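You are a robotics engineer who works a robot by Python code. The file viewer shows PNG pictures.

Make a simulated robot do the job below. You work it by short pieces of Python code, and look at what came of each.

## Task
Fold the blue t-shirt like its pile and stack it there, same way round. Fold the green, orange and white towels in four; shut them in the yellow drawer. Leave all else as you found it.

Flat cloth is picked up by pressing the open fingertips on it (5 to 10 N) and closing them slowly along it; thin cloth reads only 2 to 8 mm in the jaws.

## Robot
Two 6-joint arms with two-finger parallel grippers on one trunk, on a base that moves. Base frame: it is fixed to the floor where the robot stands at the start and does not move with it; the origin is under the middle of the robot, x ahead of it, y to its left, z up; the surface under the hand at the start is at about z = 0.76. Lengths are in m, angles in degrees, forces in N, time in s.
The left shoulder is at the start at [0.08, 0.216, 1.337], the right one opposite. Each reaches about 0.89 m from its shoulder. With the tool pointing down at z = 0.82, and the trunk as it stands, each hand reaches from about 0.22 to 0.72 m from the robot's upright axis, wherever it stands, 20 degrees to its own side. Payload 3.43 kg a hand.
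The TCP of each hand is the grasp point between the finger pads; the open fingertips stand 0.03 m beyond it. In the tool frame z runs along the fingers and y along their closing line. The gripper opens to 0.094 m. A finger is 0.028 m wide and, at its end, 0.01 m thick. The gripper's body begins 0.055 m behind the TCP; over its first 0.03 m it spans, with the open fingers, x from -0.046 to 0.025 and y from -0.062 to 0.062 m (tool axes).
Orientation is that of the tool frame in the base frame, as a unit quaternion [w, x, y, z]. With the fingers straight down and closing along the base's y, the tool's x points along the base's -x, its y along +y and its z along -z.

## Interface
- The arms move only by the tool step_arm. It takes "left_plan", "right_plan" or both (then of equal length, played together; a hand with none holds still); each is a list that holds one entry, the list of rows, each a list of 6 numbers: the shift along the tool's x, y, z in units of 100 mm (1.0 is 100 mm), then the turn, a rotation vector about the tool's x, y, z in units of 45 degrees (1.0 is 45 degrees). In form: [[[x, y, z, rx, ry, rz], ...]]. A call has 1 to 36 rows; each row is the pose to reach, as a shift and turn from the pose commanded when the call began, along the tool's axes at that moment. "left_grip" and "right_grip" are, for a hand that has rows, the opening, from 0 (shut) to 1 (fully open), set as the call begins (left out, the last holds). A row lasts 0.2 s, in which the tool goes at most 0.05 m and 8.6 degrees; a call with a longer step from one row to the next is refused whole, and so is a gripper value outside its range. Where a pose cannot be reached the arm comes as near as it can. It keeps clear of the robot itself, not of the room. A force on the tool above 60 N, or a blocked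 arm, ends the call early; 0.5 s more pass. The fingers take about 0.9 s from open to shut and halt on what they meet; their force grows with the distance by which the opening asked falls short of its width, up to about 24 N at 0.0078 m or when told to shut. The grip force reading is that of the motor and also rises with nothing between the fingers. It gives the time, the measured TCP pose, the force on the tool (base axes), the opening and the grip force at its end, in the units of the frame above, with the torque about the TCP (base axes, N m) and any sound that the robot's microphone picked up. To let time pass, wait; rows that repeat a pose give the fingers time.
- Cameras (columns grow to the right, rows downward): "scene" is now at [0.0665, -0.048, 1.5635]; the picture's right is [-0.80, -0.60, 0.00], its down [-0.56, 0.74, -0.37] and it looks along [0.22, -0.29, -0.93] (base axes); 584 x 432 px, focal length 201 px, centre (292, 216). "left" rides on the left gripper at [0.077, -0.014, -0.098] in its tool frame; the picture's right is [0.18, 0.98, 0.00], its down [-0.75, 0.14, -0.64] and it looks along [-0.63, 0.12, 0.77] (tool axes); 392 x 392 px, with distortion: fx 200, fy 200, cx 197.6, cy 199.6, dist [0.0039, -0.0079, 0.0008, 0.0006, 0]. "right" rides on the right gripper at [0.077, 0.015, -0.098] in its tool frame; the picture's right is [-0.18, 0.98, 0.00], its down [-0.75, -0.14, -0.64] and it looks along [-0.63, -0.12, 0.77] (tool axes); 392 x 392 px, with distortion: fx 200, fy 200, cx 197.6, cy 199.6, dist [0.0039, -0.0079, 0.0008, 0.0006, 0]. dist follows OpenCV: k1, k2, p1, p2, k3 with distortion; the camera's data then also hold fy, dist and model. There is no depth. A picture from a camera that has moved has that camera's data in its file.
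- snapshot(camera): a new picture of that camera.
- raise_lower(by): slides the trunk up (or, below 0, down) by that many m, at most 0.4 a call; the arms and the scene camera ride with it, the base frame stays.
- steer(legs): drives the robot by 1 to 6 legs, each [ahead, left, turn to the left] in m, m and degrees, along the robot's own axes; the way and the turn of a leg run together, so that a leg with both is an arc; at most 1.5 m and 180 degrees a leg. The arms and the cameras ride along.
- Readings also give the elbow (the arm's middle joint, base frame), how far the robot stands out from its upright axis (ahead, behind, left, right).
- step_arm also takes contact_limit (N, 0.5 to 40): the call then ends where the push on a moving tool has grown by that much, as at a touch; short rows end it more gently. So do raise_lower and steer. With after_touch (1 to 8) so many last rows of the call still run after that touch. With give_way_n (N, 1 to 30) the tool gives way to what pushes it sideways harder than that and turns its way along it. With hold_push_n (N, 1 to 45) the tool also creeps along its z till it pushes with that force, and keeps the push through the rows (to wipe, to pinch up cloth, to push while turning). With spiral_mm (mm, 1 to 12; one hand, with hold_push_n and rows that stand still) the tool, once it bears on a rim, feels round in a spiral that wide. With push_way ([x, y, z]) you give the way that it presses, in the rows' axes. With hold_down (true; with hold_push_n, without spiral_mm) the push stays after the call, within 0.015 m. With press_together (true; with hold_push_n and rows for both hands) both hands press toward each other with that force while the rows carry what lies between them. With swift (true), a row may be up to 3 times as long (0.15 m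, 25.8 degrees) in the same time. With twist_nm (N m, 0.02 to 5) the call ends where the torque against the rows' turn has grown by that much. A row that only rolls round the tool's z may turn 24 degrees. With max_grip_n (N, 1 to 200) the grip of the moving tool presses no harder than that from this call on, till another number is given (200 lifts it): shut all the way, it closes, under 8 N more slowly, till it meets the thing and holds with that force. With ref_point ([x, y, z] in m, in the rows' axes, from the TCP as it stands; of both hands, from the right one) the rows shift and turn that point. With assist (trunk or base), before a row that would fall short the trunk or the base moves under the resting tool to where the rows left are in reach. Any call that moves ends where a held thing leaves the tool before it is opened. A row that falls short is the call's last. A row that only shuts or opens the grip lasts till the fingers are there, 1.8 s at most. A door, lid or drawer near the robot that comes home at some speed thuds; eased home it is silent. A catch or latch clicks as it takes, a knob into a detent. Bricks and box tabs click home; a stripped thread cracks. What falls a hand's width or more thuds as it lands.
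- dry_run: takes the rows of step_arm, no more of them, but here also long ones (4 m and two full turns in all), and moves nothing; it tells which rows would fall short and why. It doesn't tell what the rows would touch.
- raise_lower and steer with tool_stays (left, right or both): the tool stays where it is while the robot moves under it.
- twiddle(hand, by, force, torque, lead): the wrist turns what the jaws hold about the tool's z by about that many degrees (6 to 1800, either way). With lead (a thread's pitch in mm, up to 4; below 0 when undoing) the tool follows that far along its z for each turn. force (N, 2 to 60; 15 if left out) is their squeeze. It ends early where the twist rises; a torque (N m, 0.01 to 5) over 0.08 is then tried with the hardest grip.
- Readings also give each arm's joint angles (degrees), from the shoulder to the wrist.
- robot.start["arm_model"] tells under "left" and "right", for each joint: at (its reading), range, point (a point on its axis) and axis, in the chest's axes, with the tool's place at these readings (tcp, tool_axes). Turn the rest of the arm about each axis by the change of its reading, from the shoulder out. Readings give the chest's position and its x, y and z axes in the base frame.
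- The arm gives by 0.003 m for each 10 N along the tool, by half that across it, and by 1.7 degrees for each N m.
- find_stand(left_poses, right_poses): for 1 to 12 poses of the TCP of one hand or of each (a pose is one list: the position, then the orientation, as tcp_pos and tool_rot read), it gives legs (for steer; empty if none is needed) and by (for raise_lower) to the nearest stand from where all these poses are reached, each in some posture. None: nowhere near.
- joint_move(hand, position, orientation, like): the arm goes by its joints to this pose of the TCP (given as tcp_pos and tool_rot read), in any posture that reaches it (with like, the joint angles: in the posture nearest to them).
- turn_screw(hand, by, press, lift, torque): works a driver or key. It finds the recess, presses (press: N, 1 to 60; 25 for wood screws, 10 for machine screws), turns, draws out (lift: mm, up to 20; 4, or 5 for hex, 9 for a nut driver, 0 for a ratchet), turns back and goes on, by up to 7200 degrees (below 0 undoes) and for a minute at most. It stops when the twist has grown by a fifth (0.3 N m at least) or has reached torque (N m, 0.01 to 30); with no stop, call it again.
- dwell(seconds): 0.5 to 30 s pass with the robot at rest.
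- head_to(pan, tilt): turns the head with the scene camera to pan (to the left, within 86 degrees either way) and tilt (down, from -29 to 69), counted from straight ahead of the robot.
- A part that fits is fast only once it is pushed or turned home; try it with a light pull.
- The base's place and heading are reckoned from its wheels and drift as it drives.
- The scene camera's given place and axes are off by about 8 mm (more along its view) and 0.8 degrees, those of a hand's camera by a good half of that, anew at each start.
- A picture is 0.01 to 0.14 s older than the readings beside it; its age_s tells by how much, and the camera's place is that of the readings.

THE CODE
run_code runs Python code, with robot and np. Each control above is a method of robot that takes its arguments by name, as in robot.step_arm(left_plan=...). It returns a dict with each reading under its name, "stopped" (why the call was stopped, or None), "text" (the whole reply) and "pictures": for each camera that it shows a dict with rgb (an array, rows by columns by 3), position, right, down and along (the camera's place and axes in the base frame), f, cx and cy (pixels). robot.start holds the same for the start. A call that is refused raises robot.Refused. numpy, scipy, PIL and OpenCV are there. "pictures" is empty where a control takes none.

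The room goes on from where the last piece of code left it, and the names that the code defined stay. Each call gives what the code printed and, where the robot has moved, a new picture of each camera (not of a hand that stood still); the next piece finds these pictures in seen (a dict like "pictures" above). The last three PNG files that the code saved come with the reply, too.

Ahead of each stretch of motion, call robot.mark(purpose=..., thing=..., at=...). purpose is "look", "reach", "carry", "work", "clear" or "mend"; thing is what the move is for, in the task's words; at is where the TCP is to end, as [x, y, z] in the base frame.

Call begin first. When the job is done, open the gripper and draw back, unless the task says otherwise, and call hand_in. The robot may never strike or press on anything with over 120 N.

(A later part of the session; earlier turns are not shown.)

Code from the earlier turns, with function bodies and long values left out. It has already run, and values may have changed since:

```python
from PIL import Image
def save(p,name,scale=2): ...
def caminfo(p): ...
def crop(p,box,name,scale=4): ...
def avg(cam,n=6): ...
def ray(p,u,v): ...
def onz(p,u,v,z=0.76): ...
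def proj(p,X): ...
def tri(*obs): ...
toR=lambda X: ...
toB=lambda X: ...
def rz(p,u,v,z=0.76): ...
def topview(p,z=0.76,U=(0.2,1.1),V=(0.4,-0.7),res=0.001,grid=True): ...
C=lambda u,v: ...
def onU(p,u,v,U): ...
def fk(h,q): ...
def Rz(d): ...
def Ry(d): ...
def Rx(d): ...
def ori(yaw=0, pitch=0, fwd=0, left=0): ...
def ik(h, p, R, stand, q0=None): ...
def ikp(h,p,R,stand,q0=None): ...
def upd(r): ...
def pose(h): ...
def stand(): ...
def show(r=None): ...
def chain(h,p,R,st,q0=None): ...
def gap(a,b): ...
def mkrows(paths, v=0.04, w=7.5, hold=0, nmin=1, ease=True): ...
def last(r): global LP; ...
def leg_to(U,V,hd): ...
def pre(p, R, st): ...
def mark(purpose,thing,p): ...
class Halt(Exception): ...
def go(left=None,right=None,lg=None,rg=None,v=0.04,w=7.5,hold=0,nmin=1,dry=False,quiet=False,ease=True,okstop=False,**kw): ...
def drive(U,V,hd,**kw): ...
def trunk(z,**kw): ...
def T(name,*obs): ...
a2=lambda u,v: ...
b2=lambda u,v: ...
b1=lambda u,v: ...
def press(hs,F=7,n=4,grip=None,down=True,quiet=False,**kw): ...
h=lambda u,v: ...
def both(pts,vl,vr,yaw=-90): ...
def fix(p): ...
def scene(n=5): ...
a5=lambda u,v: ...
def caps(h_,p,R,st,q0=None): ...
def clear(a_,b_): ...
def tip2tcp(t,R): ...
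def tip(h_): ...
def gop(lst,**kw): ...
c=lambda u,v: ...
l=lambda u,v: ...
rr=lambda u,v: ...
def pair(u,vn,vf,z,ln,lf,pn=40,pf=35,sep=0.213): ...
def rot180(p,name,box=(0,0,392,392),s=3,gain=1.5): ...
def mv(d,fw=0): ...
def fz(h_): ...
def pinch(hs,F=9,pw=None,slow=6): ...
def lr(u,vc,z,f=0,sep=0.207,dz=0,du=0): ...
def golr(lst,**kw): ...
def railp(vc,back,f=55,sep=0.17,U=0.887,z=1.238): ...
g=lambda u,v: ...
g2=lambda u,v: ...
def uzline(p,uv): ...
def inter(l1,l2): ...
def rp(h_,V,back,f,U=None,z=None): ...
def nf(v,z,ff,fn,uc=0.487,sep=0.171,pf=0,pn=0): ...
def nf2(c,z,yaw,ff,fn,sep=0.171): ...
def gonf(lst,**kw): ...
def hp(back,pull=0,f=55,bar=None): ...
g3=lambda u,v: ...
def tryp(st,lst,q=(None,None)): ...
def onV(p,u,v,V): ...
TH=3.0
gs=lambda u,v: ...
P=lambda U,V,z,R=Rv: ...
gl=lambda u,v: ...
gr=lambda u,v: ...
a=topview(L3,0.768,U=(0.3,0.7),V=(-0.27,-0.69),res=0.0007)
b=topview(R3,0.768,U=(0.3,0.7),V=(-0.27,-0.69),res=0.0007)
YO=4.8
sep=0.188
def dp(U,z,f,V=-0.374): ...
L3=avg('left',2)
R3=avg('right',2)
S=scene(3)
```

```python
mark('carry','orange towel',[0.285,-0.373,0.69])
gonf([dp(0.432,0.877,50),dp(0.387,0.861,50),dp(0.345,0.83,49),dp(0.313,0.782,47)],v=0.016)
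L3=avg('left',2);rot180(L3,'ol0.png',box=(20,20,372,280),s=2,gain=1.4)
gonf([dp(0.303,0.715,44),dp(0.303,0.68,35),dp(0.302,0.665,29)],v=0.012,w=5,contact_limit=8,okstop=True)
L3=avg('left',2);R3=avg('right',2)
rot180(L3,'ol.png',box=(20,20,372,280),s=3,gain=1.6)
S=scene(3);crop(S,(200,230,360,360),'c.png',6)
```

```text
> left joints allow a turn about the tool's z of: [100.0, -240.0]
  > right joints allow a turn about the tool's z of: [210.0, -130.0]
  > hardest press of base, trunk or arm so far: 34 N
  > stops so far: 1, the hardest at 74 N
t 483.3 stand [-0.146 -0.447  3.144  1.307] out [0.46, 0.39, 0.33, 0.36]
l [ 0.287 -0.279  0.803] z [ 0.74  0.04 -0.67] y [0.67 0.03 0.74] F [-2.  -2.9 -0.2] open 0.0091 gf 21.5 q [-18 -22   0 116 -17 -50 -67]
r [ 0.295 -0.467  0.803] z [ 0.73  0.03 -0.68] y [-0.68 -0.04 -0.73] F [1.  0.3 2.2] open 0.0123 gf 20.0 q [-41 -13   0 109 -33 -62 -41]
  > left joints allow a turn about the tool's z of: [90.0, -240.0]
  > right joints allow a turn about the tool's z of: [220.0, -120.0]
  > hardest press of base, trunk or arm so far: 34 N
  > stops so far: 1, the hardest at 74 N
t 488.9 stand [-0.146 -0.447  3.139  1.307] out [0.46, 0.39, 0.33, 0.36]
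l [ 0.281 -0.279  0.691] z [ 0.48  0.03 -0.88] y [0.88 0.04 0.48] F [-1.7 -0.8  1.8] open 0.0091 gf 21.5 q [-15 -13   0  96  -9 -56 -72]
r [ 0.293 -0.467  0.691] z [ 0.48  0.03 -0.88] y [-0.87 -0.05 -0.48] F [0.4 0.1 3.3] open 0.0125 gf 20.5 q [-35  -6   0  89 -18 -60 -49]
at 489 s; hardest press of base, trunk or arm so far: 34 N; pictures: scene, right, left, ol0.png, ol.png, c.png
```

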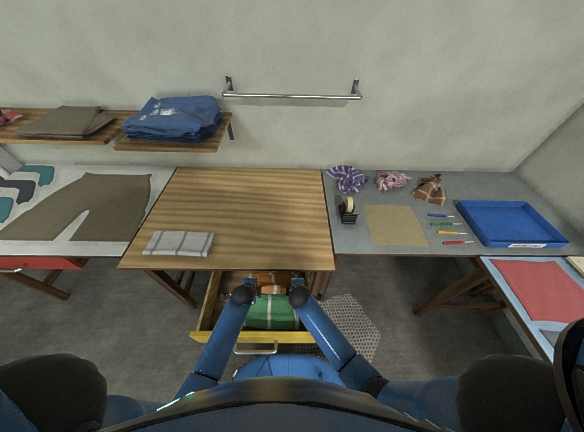

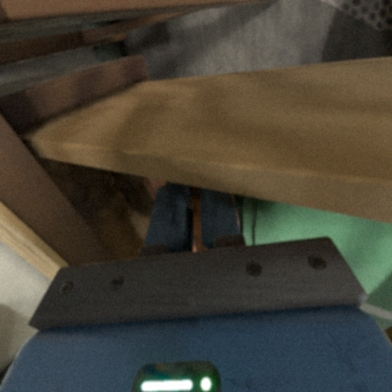

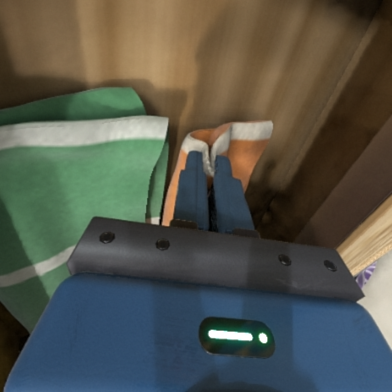

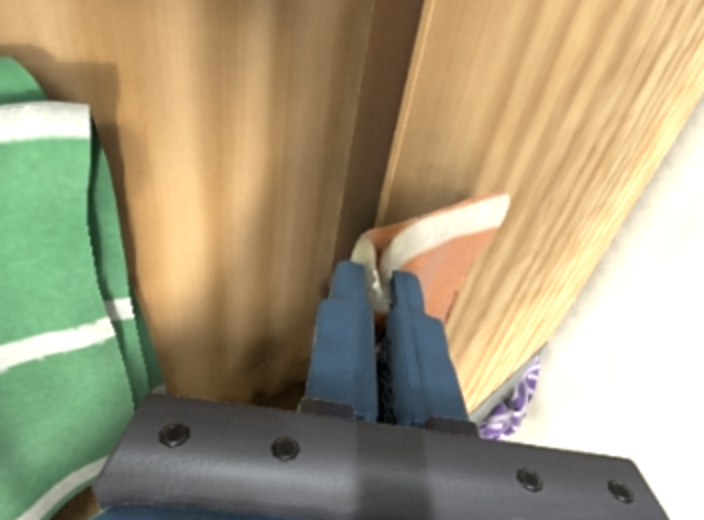

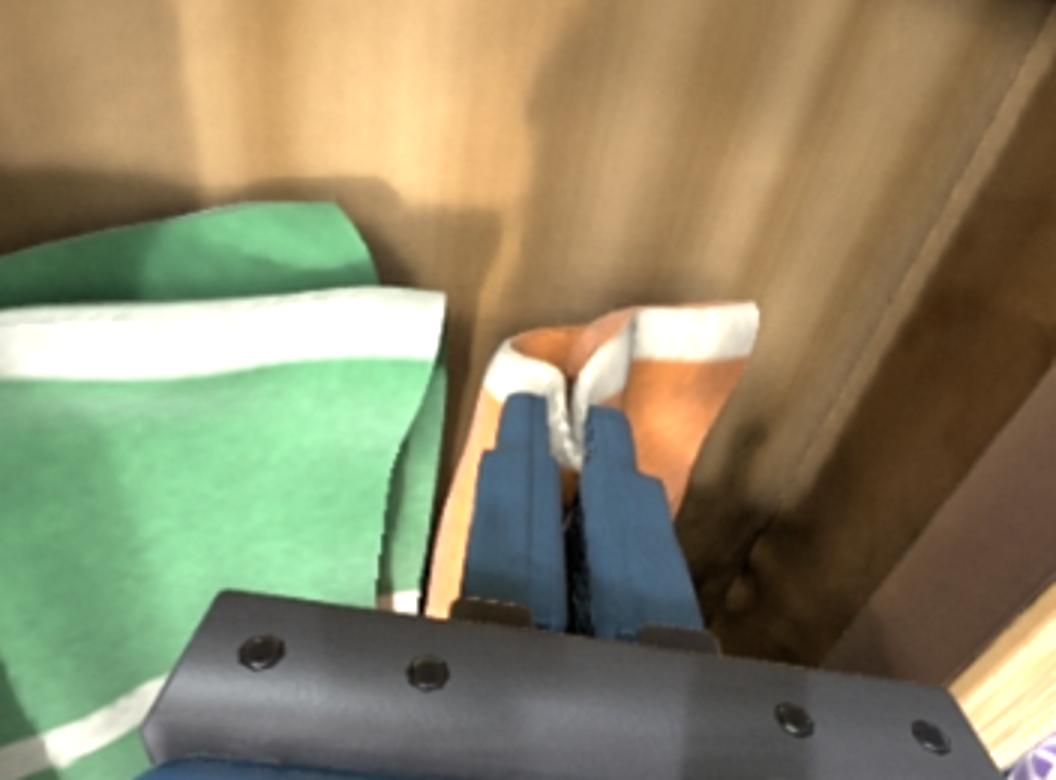

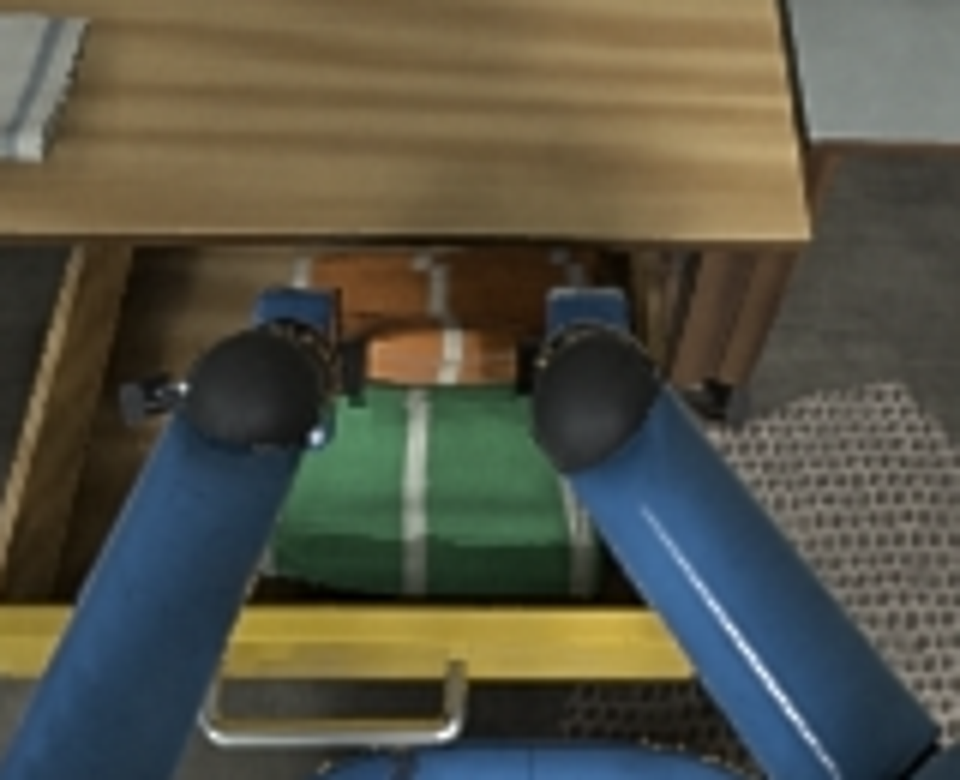

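```python
gonf([dp(0.315,0.663,33)],v=0.008,contact_limit=8,okstop=True,quiet=True)
mark('clear','orange towel',[0.2,-0.376,0.84])
gonf([dp(0.315,0.665,33)],lg=0.3,rg=0.3,nmin=3,quiet=True)
gonf([dp(0.30,0.695,33),dp(0.245,0.775,35),dp(0.225,0.815,35)],v=0.022)
L3=avg('left',3);R3=avg('right',3)
rot180(L3,'ol.png',box=(0,0,392,260),s=3,gain=1.6);rot180(R3,'or.png',box=(0,0,392,260),s=3,gain=1.7)
S=scene(3);crop(S,(200,230,360,360),'c.png',6)
```

```text
> left joints allow a turn about the tool's z of: [100.0, -240.0]
  > right joints allow a turn about the tool's z of: [210.0, -130.0]
  > hardest press of base, trunk or arm so far: 34 N
  > stops so far: 1, the hardest at 74 N
t 493.5 stand [-0.146 -0.447  3.144  1.307] out [0.39, 0.39, 0.35, 0.36]
l [ 0.201 -0.284  0.839] z [ 0.58  0.04 -0.82] y [0.81 0.04 0.58] F [ 0.8 -1.4 -0.8] open 0.0282 gf 0.2 q [-24 -30   0 132 -15 -71 -66]
r [ 0.213 -0.472  0.84 ] z [ 0.57  0.03 -0.82] y [-0.82 -0.04 -0.57] F [ 1.  -0.7  0.6] open 0.0285 gf 0.1 q [-48 -18   0 125 -25 -82 -44]
at 493 s; hardest press of base, trunk or arm so far: 34 N; pictures: scene, right, left, ol.png, or.png, c.png
```

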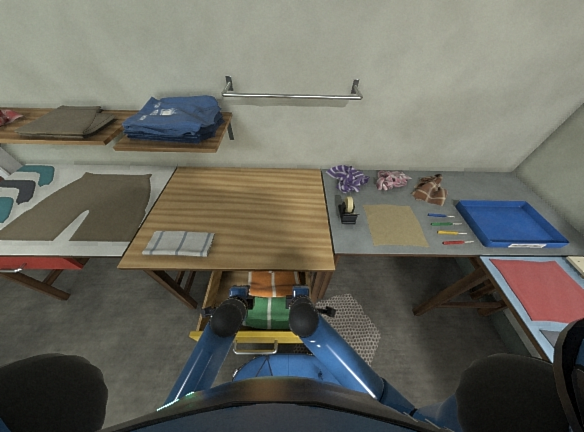

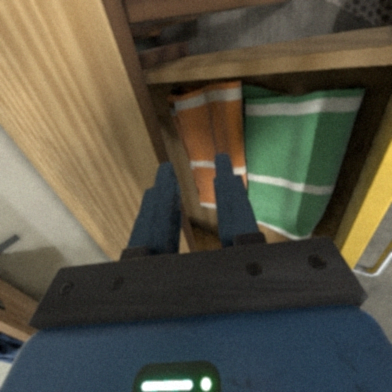

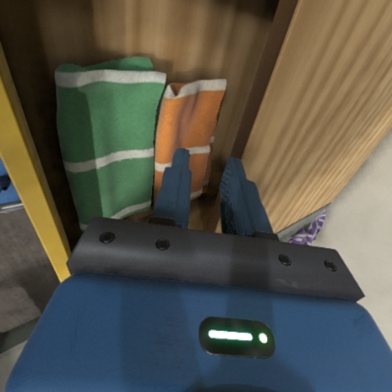

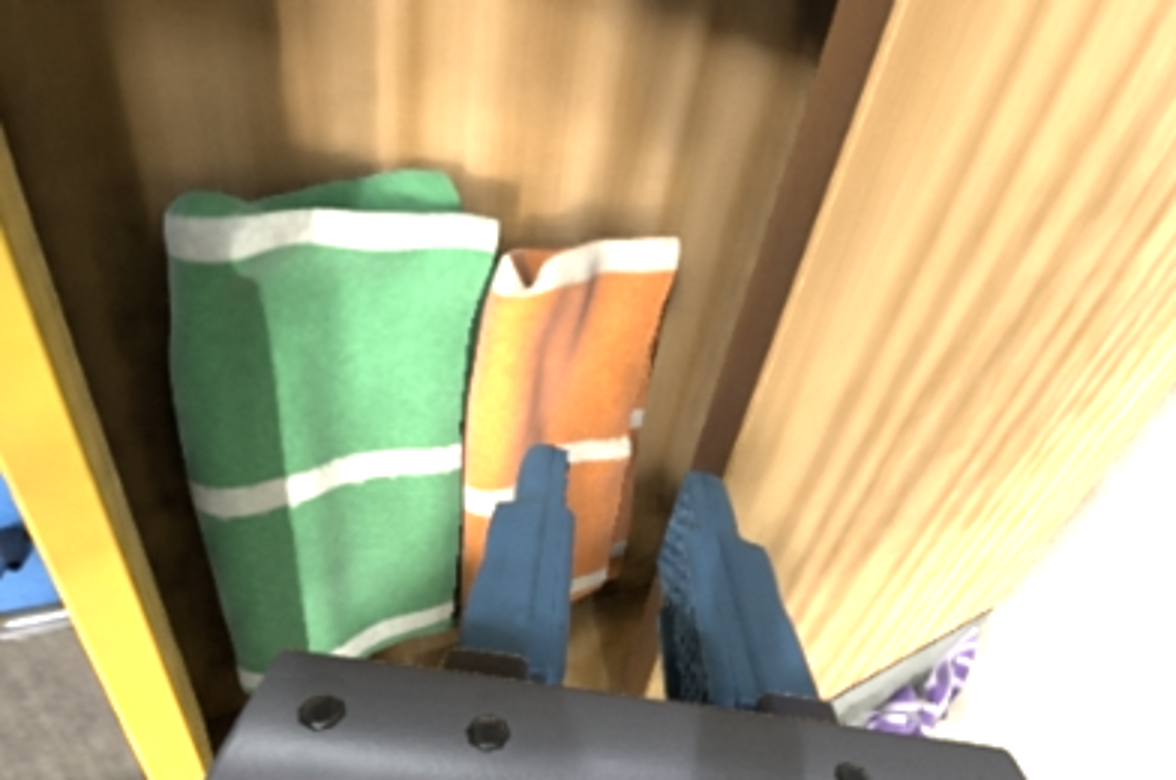

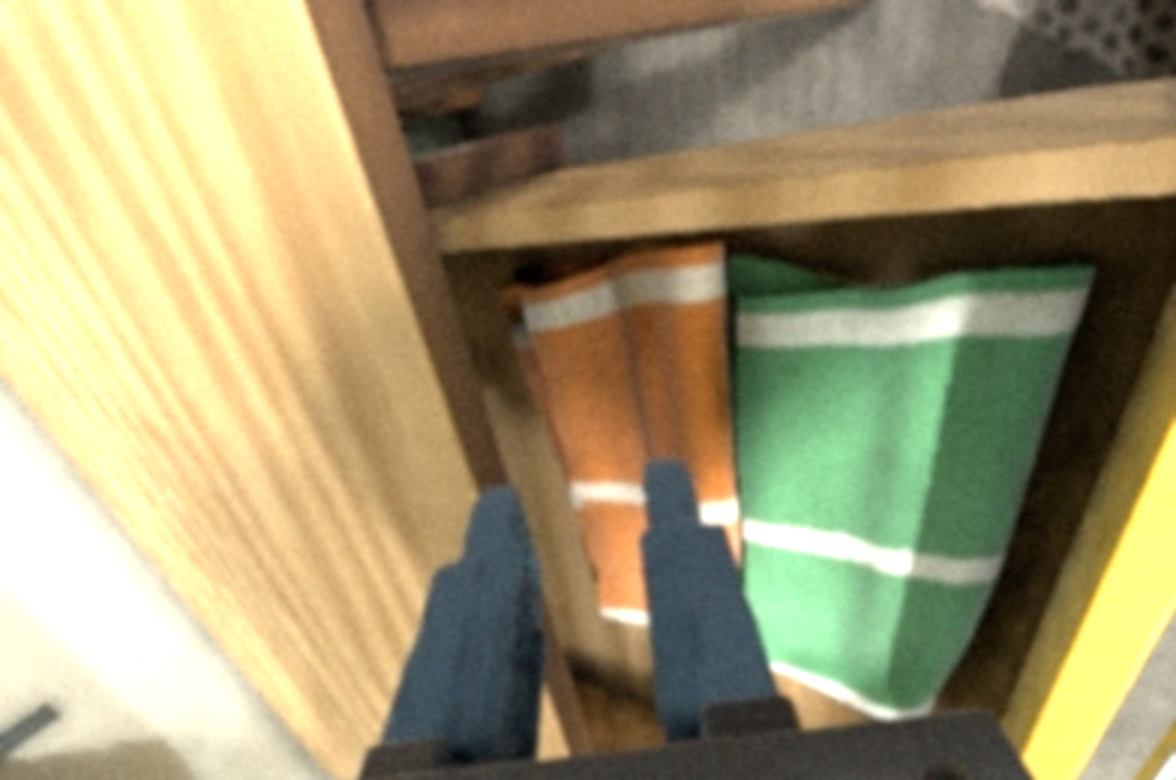

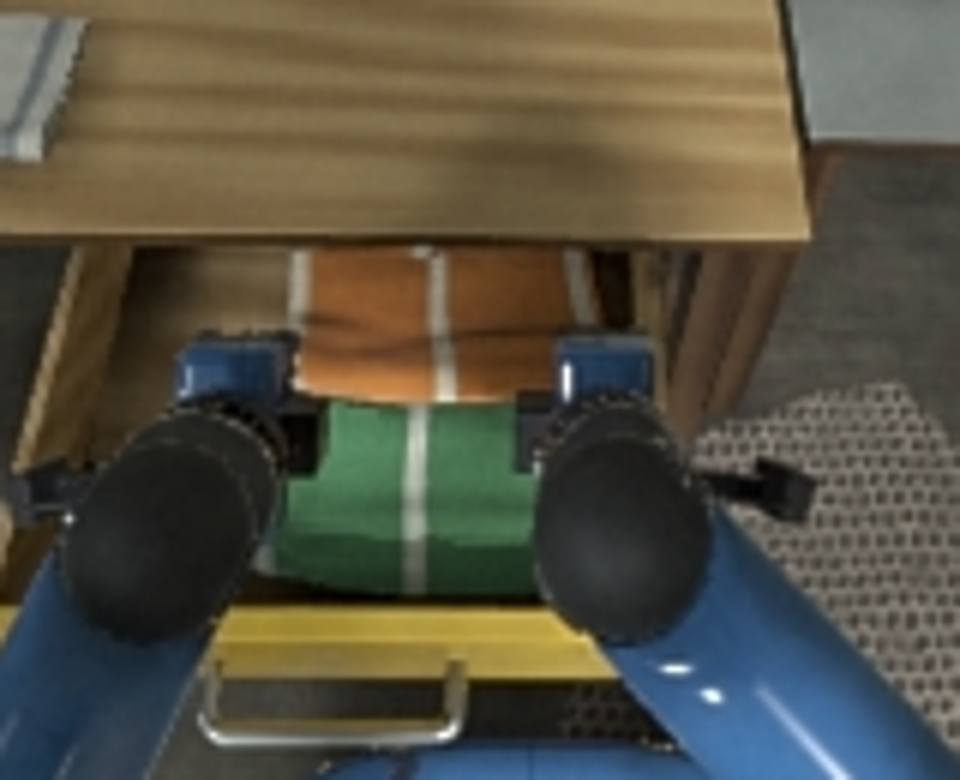

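```python
gl=lambda u,v:(L3,u/3,v/3); gr=lambda u,v:(R3,u/3,v/3); gs=lambda u,v:(S,200+u/6,230+v/6)
T('mid far',gl(630,447),gr(572,492))
T('mid fold',gl(466,500),gr(740,510),gs(447,402))
T('left far',gl(679,238),gr(602,618))
T('right stripe far',gl(606,575),gr(526,318))
T('right fold',gr(724,283),gs(600,385))
T('left fold',gl(495,285),gs(298,385))
T('green mid far',gl(461,457),gr(745,530))
T('green mid fold',gl(190,497),gr(1001,568))
rot180(L3,'ol.png',box=(130,60,250,220),s=6,gain=1.5);rot180(R3,'or.png',box=(150,60,270,220),s=6,gain=1.8)
```

```text
mid far [ 0.373 -0.353  0.664] [0.0015, 0.0015]
mid fold [ 0.259 -0.373  0.669] [0.0062, 0.0037, 0.0043]
left far [ 0.368 -0.242  0.663] [0.0009, 0.0009]
right stripe far [ 0.388 -0.456  0.66 ] [0.003, 0.003]
right fold [ 0.266 -0.484  0.679] [0.0059, 0.0059]
left fold [ 0.263 -0.269  0.675] [0.0017, 0.0017]
green mid far [ 0.261 -0.352  0.66 ] [0.004, 0.004]
green mid fold [ 0.144 -0.363  0.656] [0.0044, 0.0044]
at 493 s; hardest press of base, trunk or arm so far: 34 N; pictures: ol.png, or.png
```

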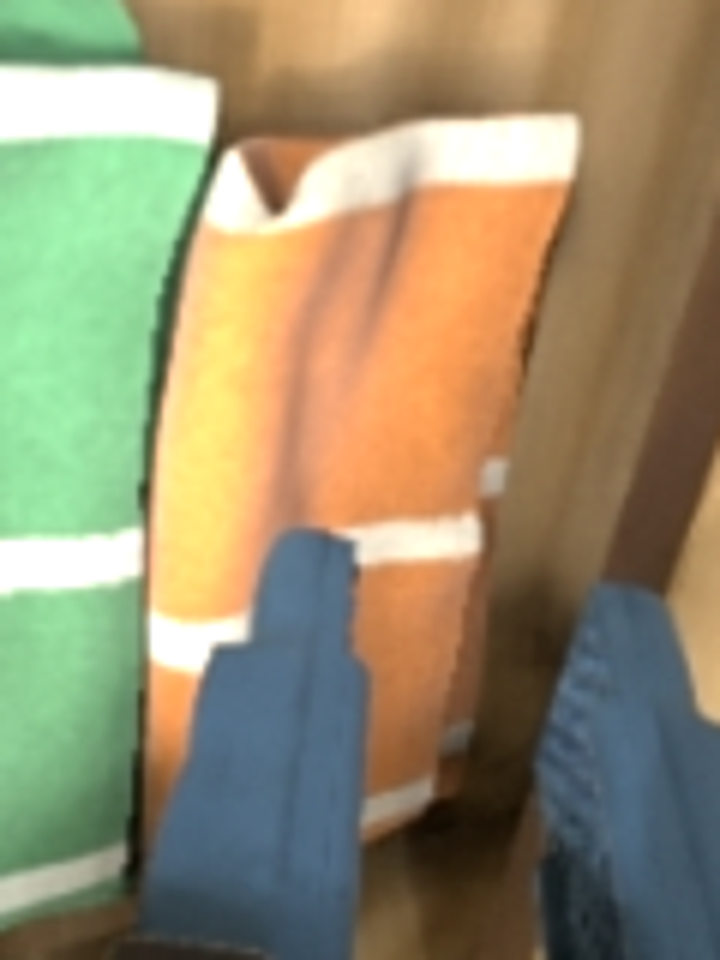

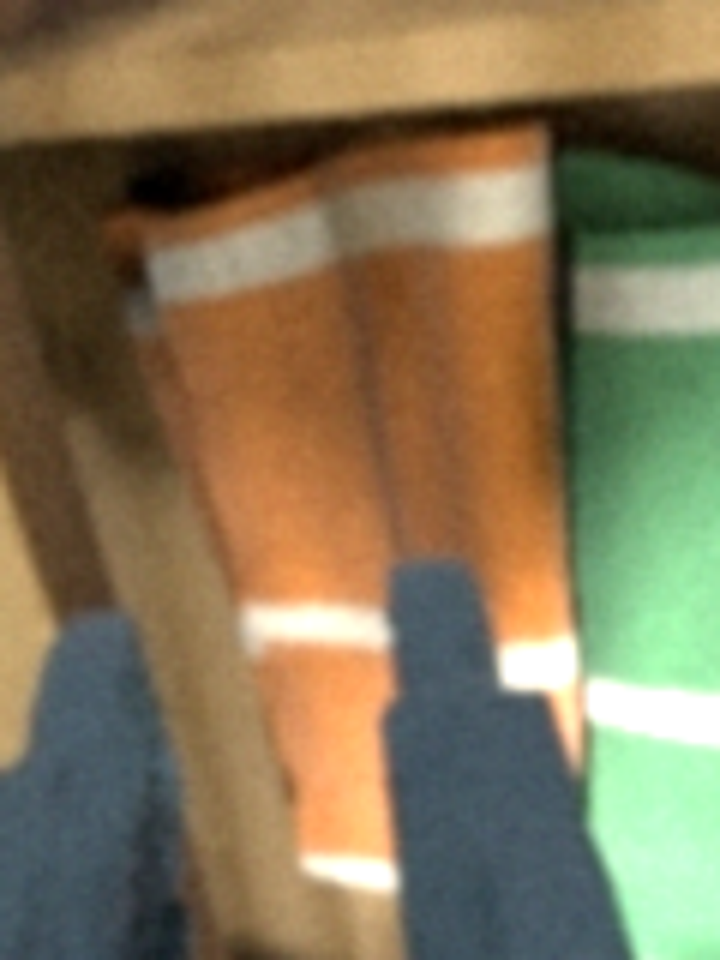

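```python
mark('work','orange towel',[0.30,-0.365,0.68])
R40=Rz(TH)@ori(-90,0,40);Rr=Rz(TH)@ori(90,0,35)
go(left=[P(0.265,-0.345,0.74,R40),P(0.297,-0.366,0.685,R40)],right=[P(0.25,-0.58,0.84,Rr),P(0.27,-0.645,0.86,Rr)],v=0.03,lg=0.05,quiet=True)
go(left=[P(0.299,-0.366,0.652,R40)],v=0.006,contact_limit=5,okstop=True)
t=tip('left');print(t)
go(left=[P(t[0]+0.027,t[1]+0.0,t[2]+0.0005,R40)],v=0.008,contact_limit=10,okstop=True)
L4=avg('left',2);rot180(L4,'ol0.png',box=(20,20,372,280),s=3,gain=1.6)
go(left=[P(t[0]+0.018,-0.364,0.685,R40),P(0.265,-0.33,0.755,R40),P(0.245,-0.27,0.83,Rz(TH)@ori(-90,0,35))],v=0.025)
L3=avg('left',3);rot180(L3,'ol.png',box=(0,0,392,260),s=3,gain=1.6)
S=scene(3);crop(S,(200,230,360,360),'c.png',6)
```

```text
> left joints allow a turn about the tool's z of: [130.0, -210.0]
  > hardest press of base, trunk or arm so far: 34 N
  > stops so far: 1, the hardest at 74 N
t 498.0 stand [-0.147 -0.448  3.144  1.307] out [0.45, 0.39, 0.33, 0.36]
l [ 0.279 -0.368  0.677] z [ 0.64  0.03 -0.76] y [0.76 0.04 0.64] F [-2.4 -1.5  4.2] open 0.0035 gf 0.0 q [-35 -12   0  88 -31 -47 -39]
r [ 0.252 -0.646  0.884] z [ 0.58  0.03 -0.82] y [-0.81 -0.04 -0.58] F [0.8 0.7 1.1] open 0.0285 gf 0.1 q [  0 -25   0 137   1 -77 -90]
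[ 0.2986 -0.3665  0.6542]
  > left joints allow a turn about the tool's z of: [120.0, -210.0]
  > hardest press of base, trunk or arm so far: 34 N
  > stops so far: 1, the hardest at 74 N
t 499.5 stand [-0.147 -0.448  3.144  1.307] out [0.48, 0.39, 0.33, 0.36]
l [ 0.306 -0.368  0.676] z [ 0.64  0.03 -0.77] y [0.77 0.04 0.64] F [-2.6 -1.8  4.7] open 0.0038 gf 0.1 q [-33  -8   0  84 -29 -46 -43]
r [ 0.252 -0.646  0.884] z [ 0.58  0.03 -0.82] y [-0.81 -0.04 -0.58] F [1.  0.6 1.1] open 0.0285 gf 0.0 q [  0 -25   0 137   1 -77 -90]
  > left joints allow a turn about the tool's z of: [90.0, -240.0]
  > hardest press of base, trunk or arm so far: 34 N
  > stops so far: 1, the hardest at 74 N
t 502.8 stand [-0.146 -0.447  3.144  1.307] out [0.42, 0.39, 0.33, 0.36]
l [ 0.229 -0.27   0.854] z [ 0.57  0.03 -0.82] y [0.82 0.04 0.57] F [ 2.1 -1.1  1.7] open 0.0042 gf 0.1 q [-17 -25   0 132 -10 -74 -74]
r [ 0.252 -0.646  0.884] z [ 0.58  0.03 -0.82] y [-0.81 -0.04 -0.58] F [0.9 0.5 1.2] open 0.0285 gf 0.0 q [  0 -25   0 137   1 -77 -90]
at 503 s; hardest press of base, trunk or arm so far: 34 N; pictures: scene, right, left, ol0.png, ol.png, c.png
```

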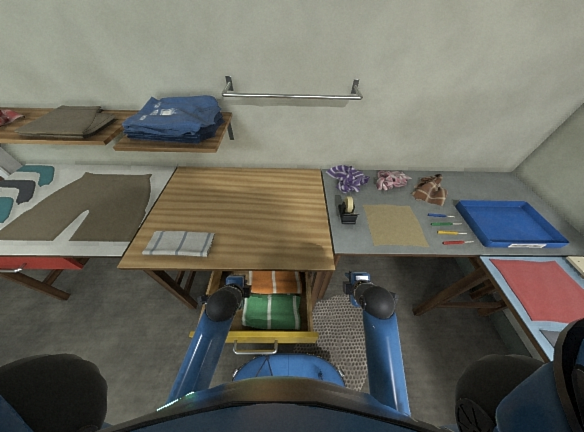

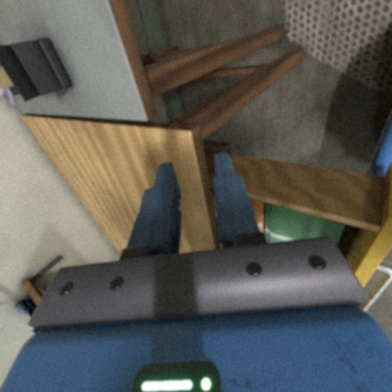

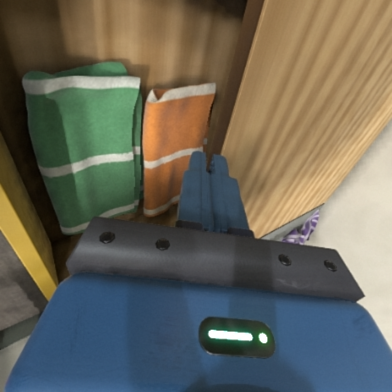

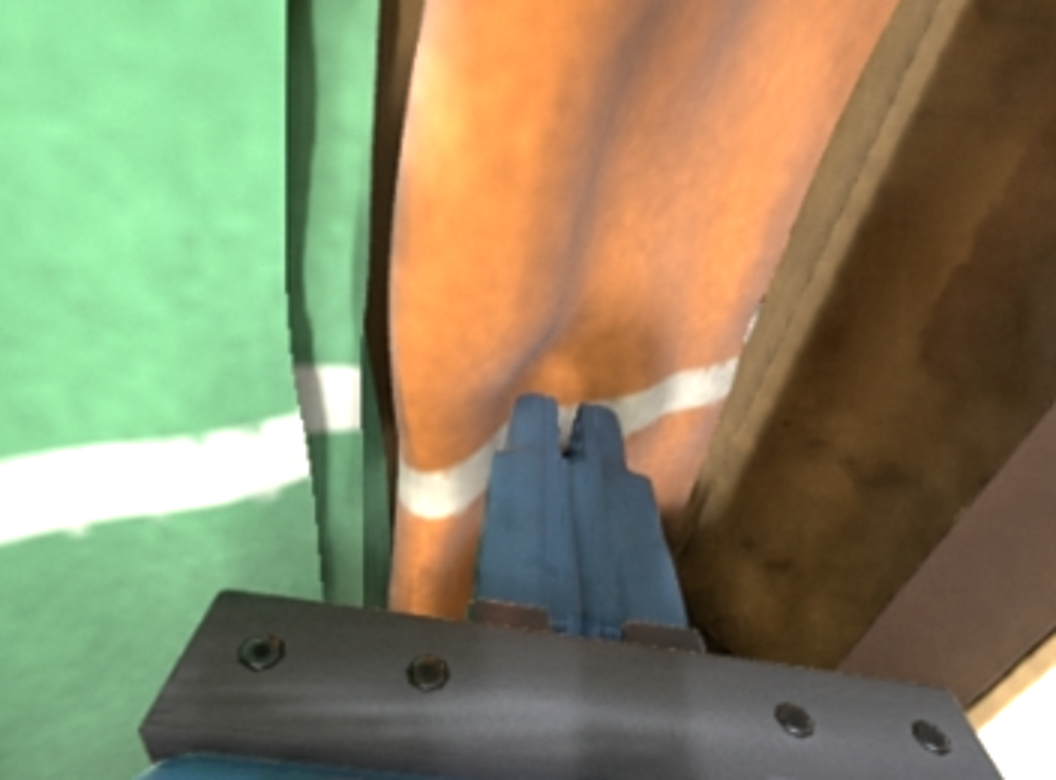

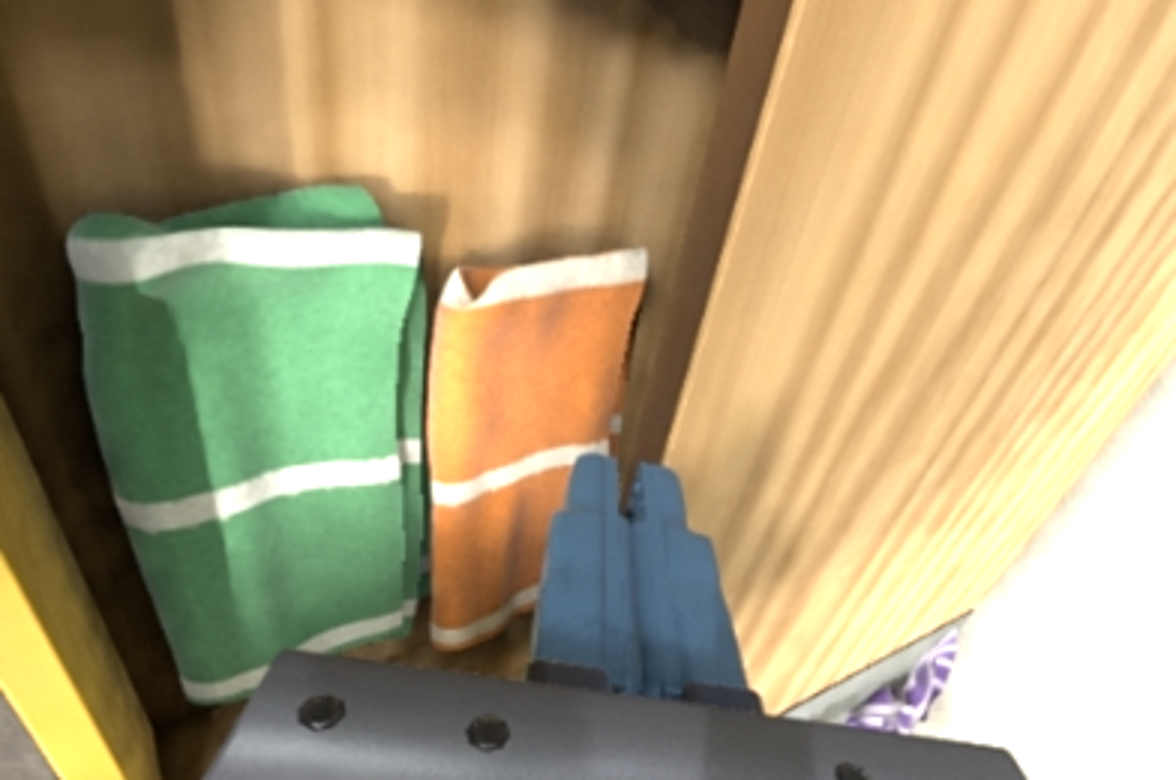

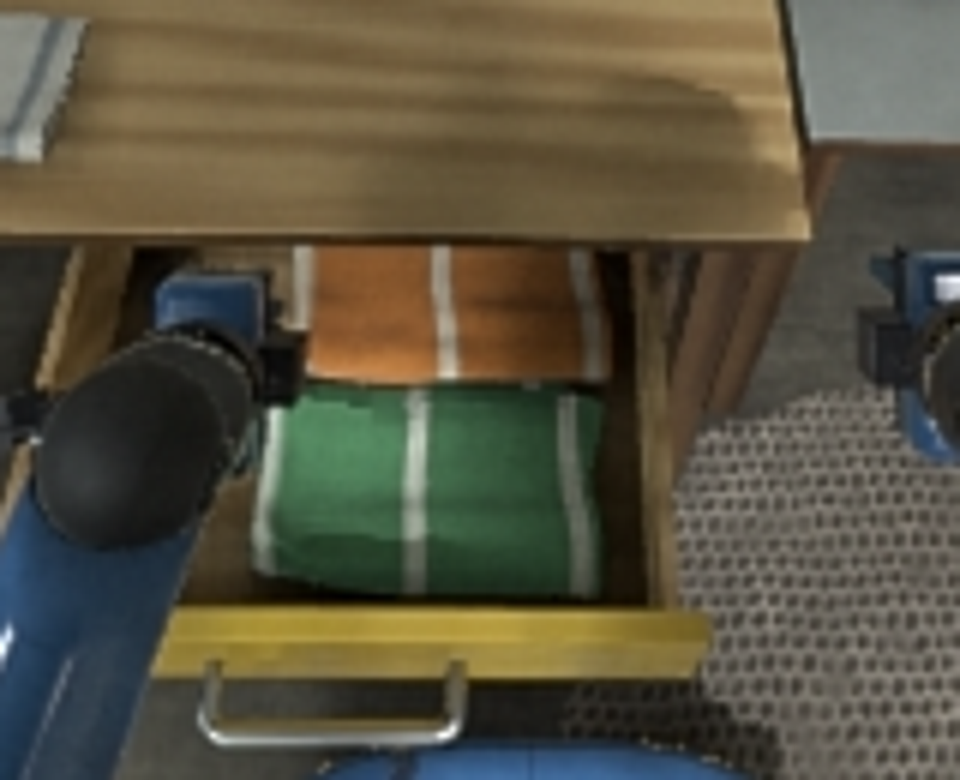

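```python
mark('reach','white towel',[0.45,0.07,0.80])
drive(-0.158,-0.225,3.0)
S=scene(5);save(S,'s.png',2)
Image.fromarray(topview(S,0.765,U=(0.25,0.65),V=(0.3,-0.3),res=0.0006)).save('tv.png')
L3=avg('left',3);rot180(L3,'ol.png',s=2,gain=1.4)
```

```text
> hardest press of base, trunk or arm so far: 34 N
  > stops so far: 1, the hardest at 74 N
t 505.2 stand [-0.146 -0.239  3.196  1.305] out [0.42, 0.39, 0.36, 0.36]
l [ 0.22  -0.048  0.852] z [ 0.57  0.03 -0.82] y [0.82 0.04 0.57] F [-2.3 -0.8  0.3] open 0.0042 gf 0.0 q [-14 -27   0 133  -8 -72 -76]
r [ 0.244 -0.424  0.881] z [ 0.58  0.03 -0.82] y [-0.82 -0.04 -0.58] F [-1.2 -0.   1.6] open 0.0285 gf 0.2 q [ -3 -26   0 138  -2 -77 -87]
at 505 s; hardest press of base, trunk or arm so far: 34 N; pictures: scene, right, left, s.png, tv.png, ol.png
```

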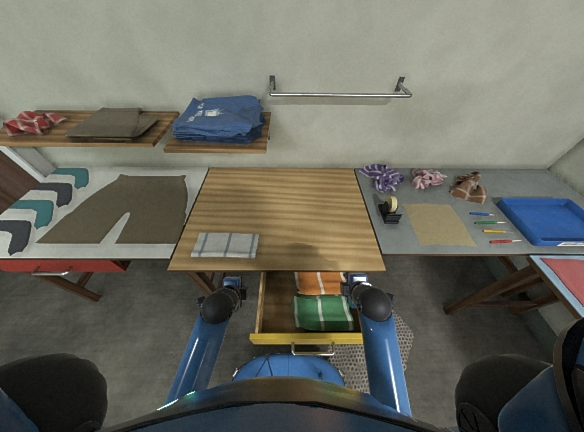

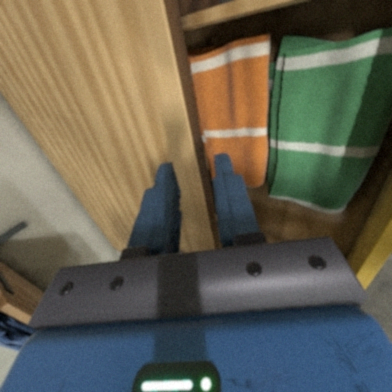

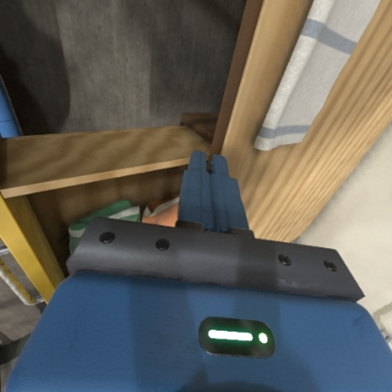

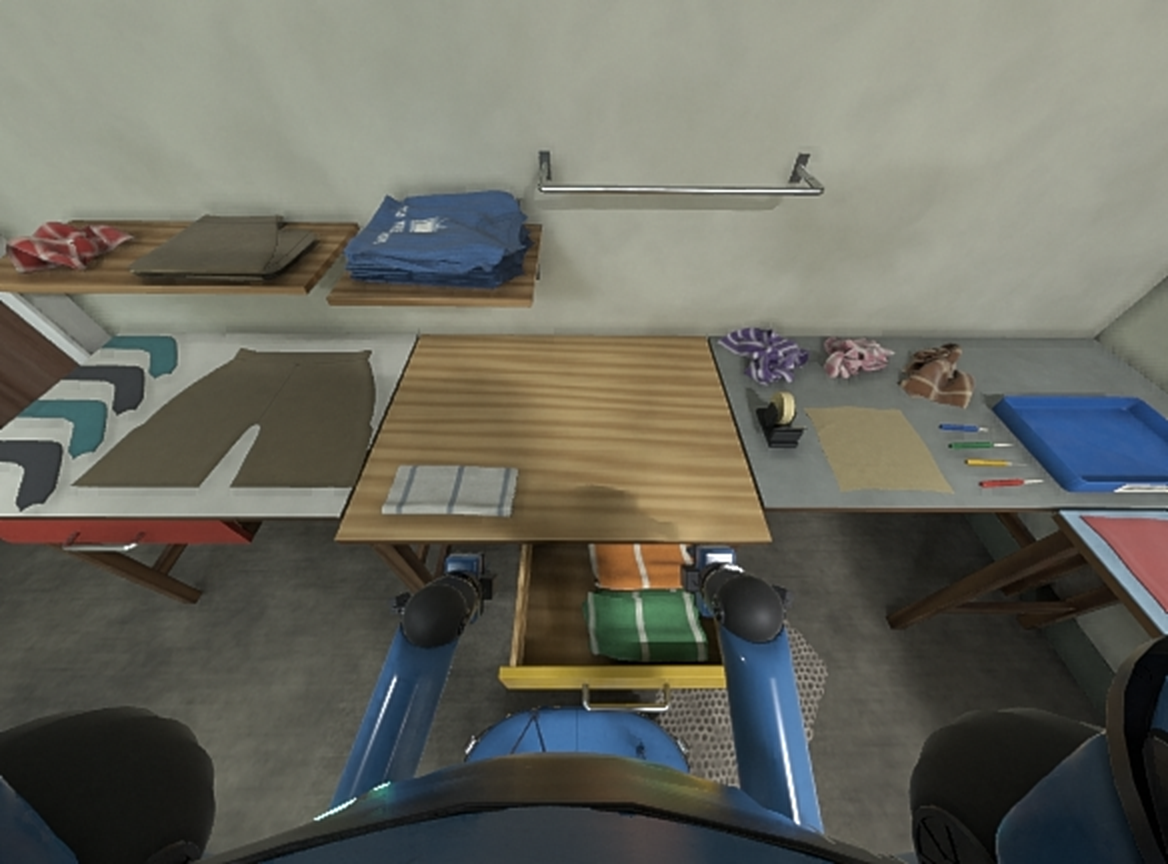

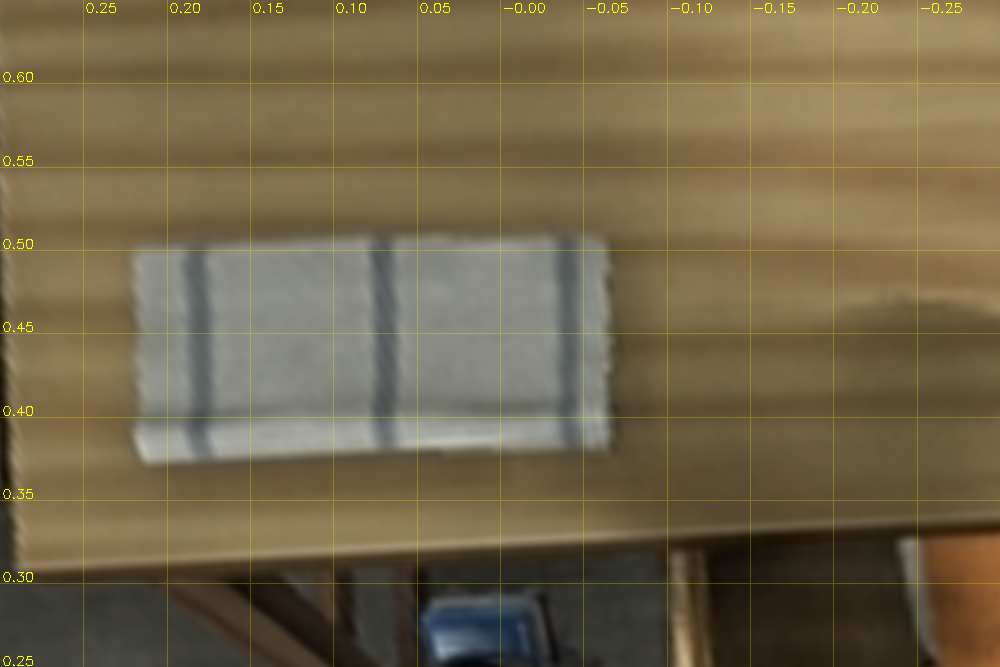

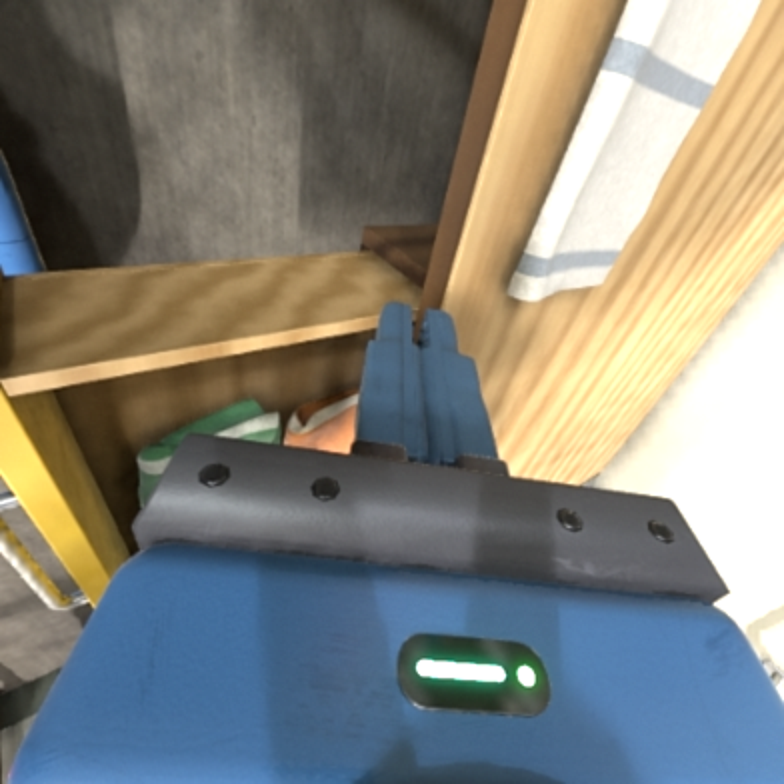

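```python
go(left=[P(0.34,0.02,0.86,Rz(-42)@ori(0,0,0)) if False else P(0.34,0.02,0.865,ori(-45,0,18)),P(0.435,0.076,0.85,ori(1.3,0,3))],v=0.035,lg=0.72)
L3=avg('left',3);rot180(L3,'ol.png',s=2,gain=1.2)
Image.fromarray(topview(L3,0.766,U=(0.3,0.6),V=(0.28,-0.12),res=0.0005)).save('tv.png')
```

```text
> left joints allow a turn about the tool's z of: [160.0, -180.0]
  > hardest press of base, trunk or arm so far: 34 N
  > stops so far: 1, the hardest at 74 N
t 508.5 stand [-0.147 -0.238  3.202  1.305] out [0.64, 0.39, 0.36, 0.36]
l [0.432 0.077 0.88 ] z [ 0.05 -0.   -1.  ] y [-0.02  1.   -0.  ] F [-1.1 -0.6  0.1] open 0.0682 gf 0.0 q [   8   28    0   84    1 -109   -9]
r [ 0.243 -0.424  0.882] z [ 0.58  0.03 -0.82] y [-0.82 -0.04 -0.58] F [0.6 0.7 1.3] open 0.0285 gf 0.0 q [ -3 -26   0 138  -2 -77 -87]
at 508 s; hardest press of base, trunk or arm so far: 34 N; pictures: scene, left, ol.png, tv.png
```

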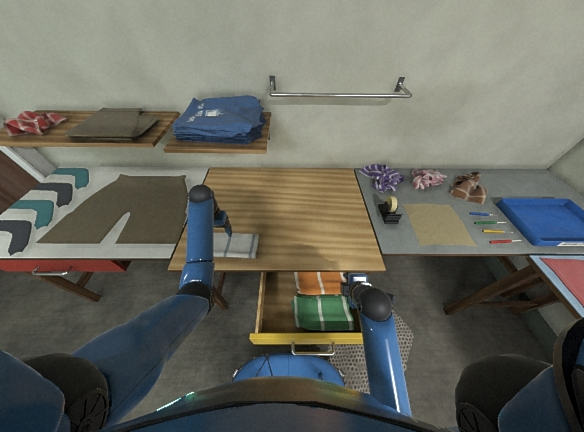

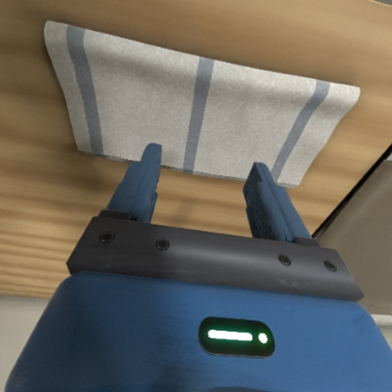

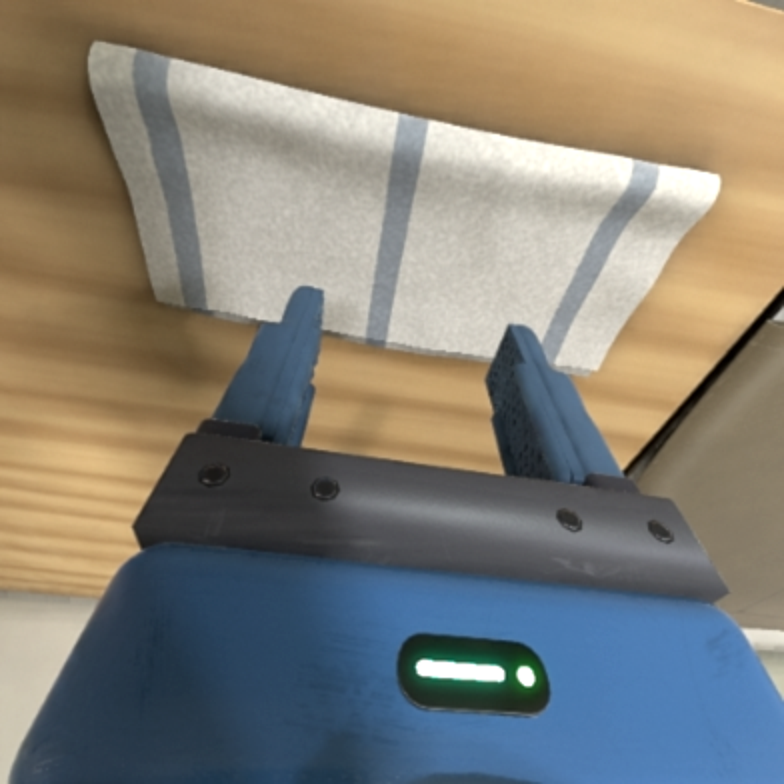

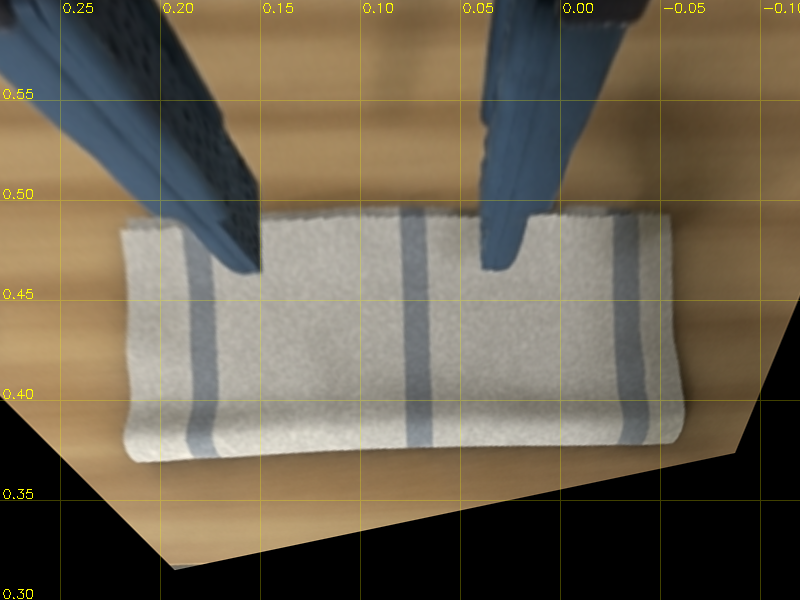

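```python
Rw=ori(1.3,0,0)
go(left=[P(0.436,0.0765,0.795,Rw),P(0.436,0.0765,0.777,Rw)],v=0.02)
pinch(['left'])
L3=avg('left',2);rot180(L3,'ol.png',s=2,gain=1.2)
```

```text
> left joints allow a turn about the tool's z of: [160.0, -180.0]
  > hardest press of base, trunk or arm so far: 34 N
  > stops so far: 1, the hardest at 74 N
t 510.8 stand [-0.147 -0.238  3.196  1.305] out [0.64, 0.39, 0.36, 0.36]
l [0.435 0.078 0.809] z [-0.  0. -1.] y [-0.02  1.    0.  ] F [ 0.4 -1.   0.2] open 0.0682 gf 0.0 q [  7  28   0  70   0 -98  -9]
r [ 0.243 -0.424  0.882] z [ 0.58  0.03 -0.82] y [-0.81 -0.04 -0.58] F [0.5 0.8 1.3] open 0.0285 gf 0.0 q [ -3 -26   0 138  -2 -77 -87]
press [(4.7, np.float64(0.7975))]
press [(8.4, np.float64(0.7968))]
slow 519.1 [(0.0227, 4.4)]
  > left joints allow a turn about the tool's z of: [160.0, -180.0]
  > hardest press of base, trunk or arm so far: 34 N
  > stops so far: 1, the hardest at 74 N
t 520.5 stand [-0.149 -0.239  3.202  1.305] out [0.65, 0.39, 0.36, 0.36]
l [0.436 0.078 0.797] z [ 0.  0. -1.] y [-0.02  1.    0.  ] F [-2.5 -1.4  9.7] open 0.0131 gf 23.6 q [  7  28   0  68   0 -96  -9]
r [ 0.242 -0.424  0.882] z [ 0.58  0.03 -0.82] y [-0.81 -0.04 -0.58] F [-0.1  0.4  1.2] open 0.0285 gf 0.0 q [ -3 -26   0 138  -2 -77 -87]
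at 520 s; hardest press of base, trunk or arm so far: 34 N; pictures: scene, left, ol.png
```

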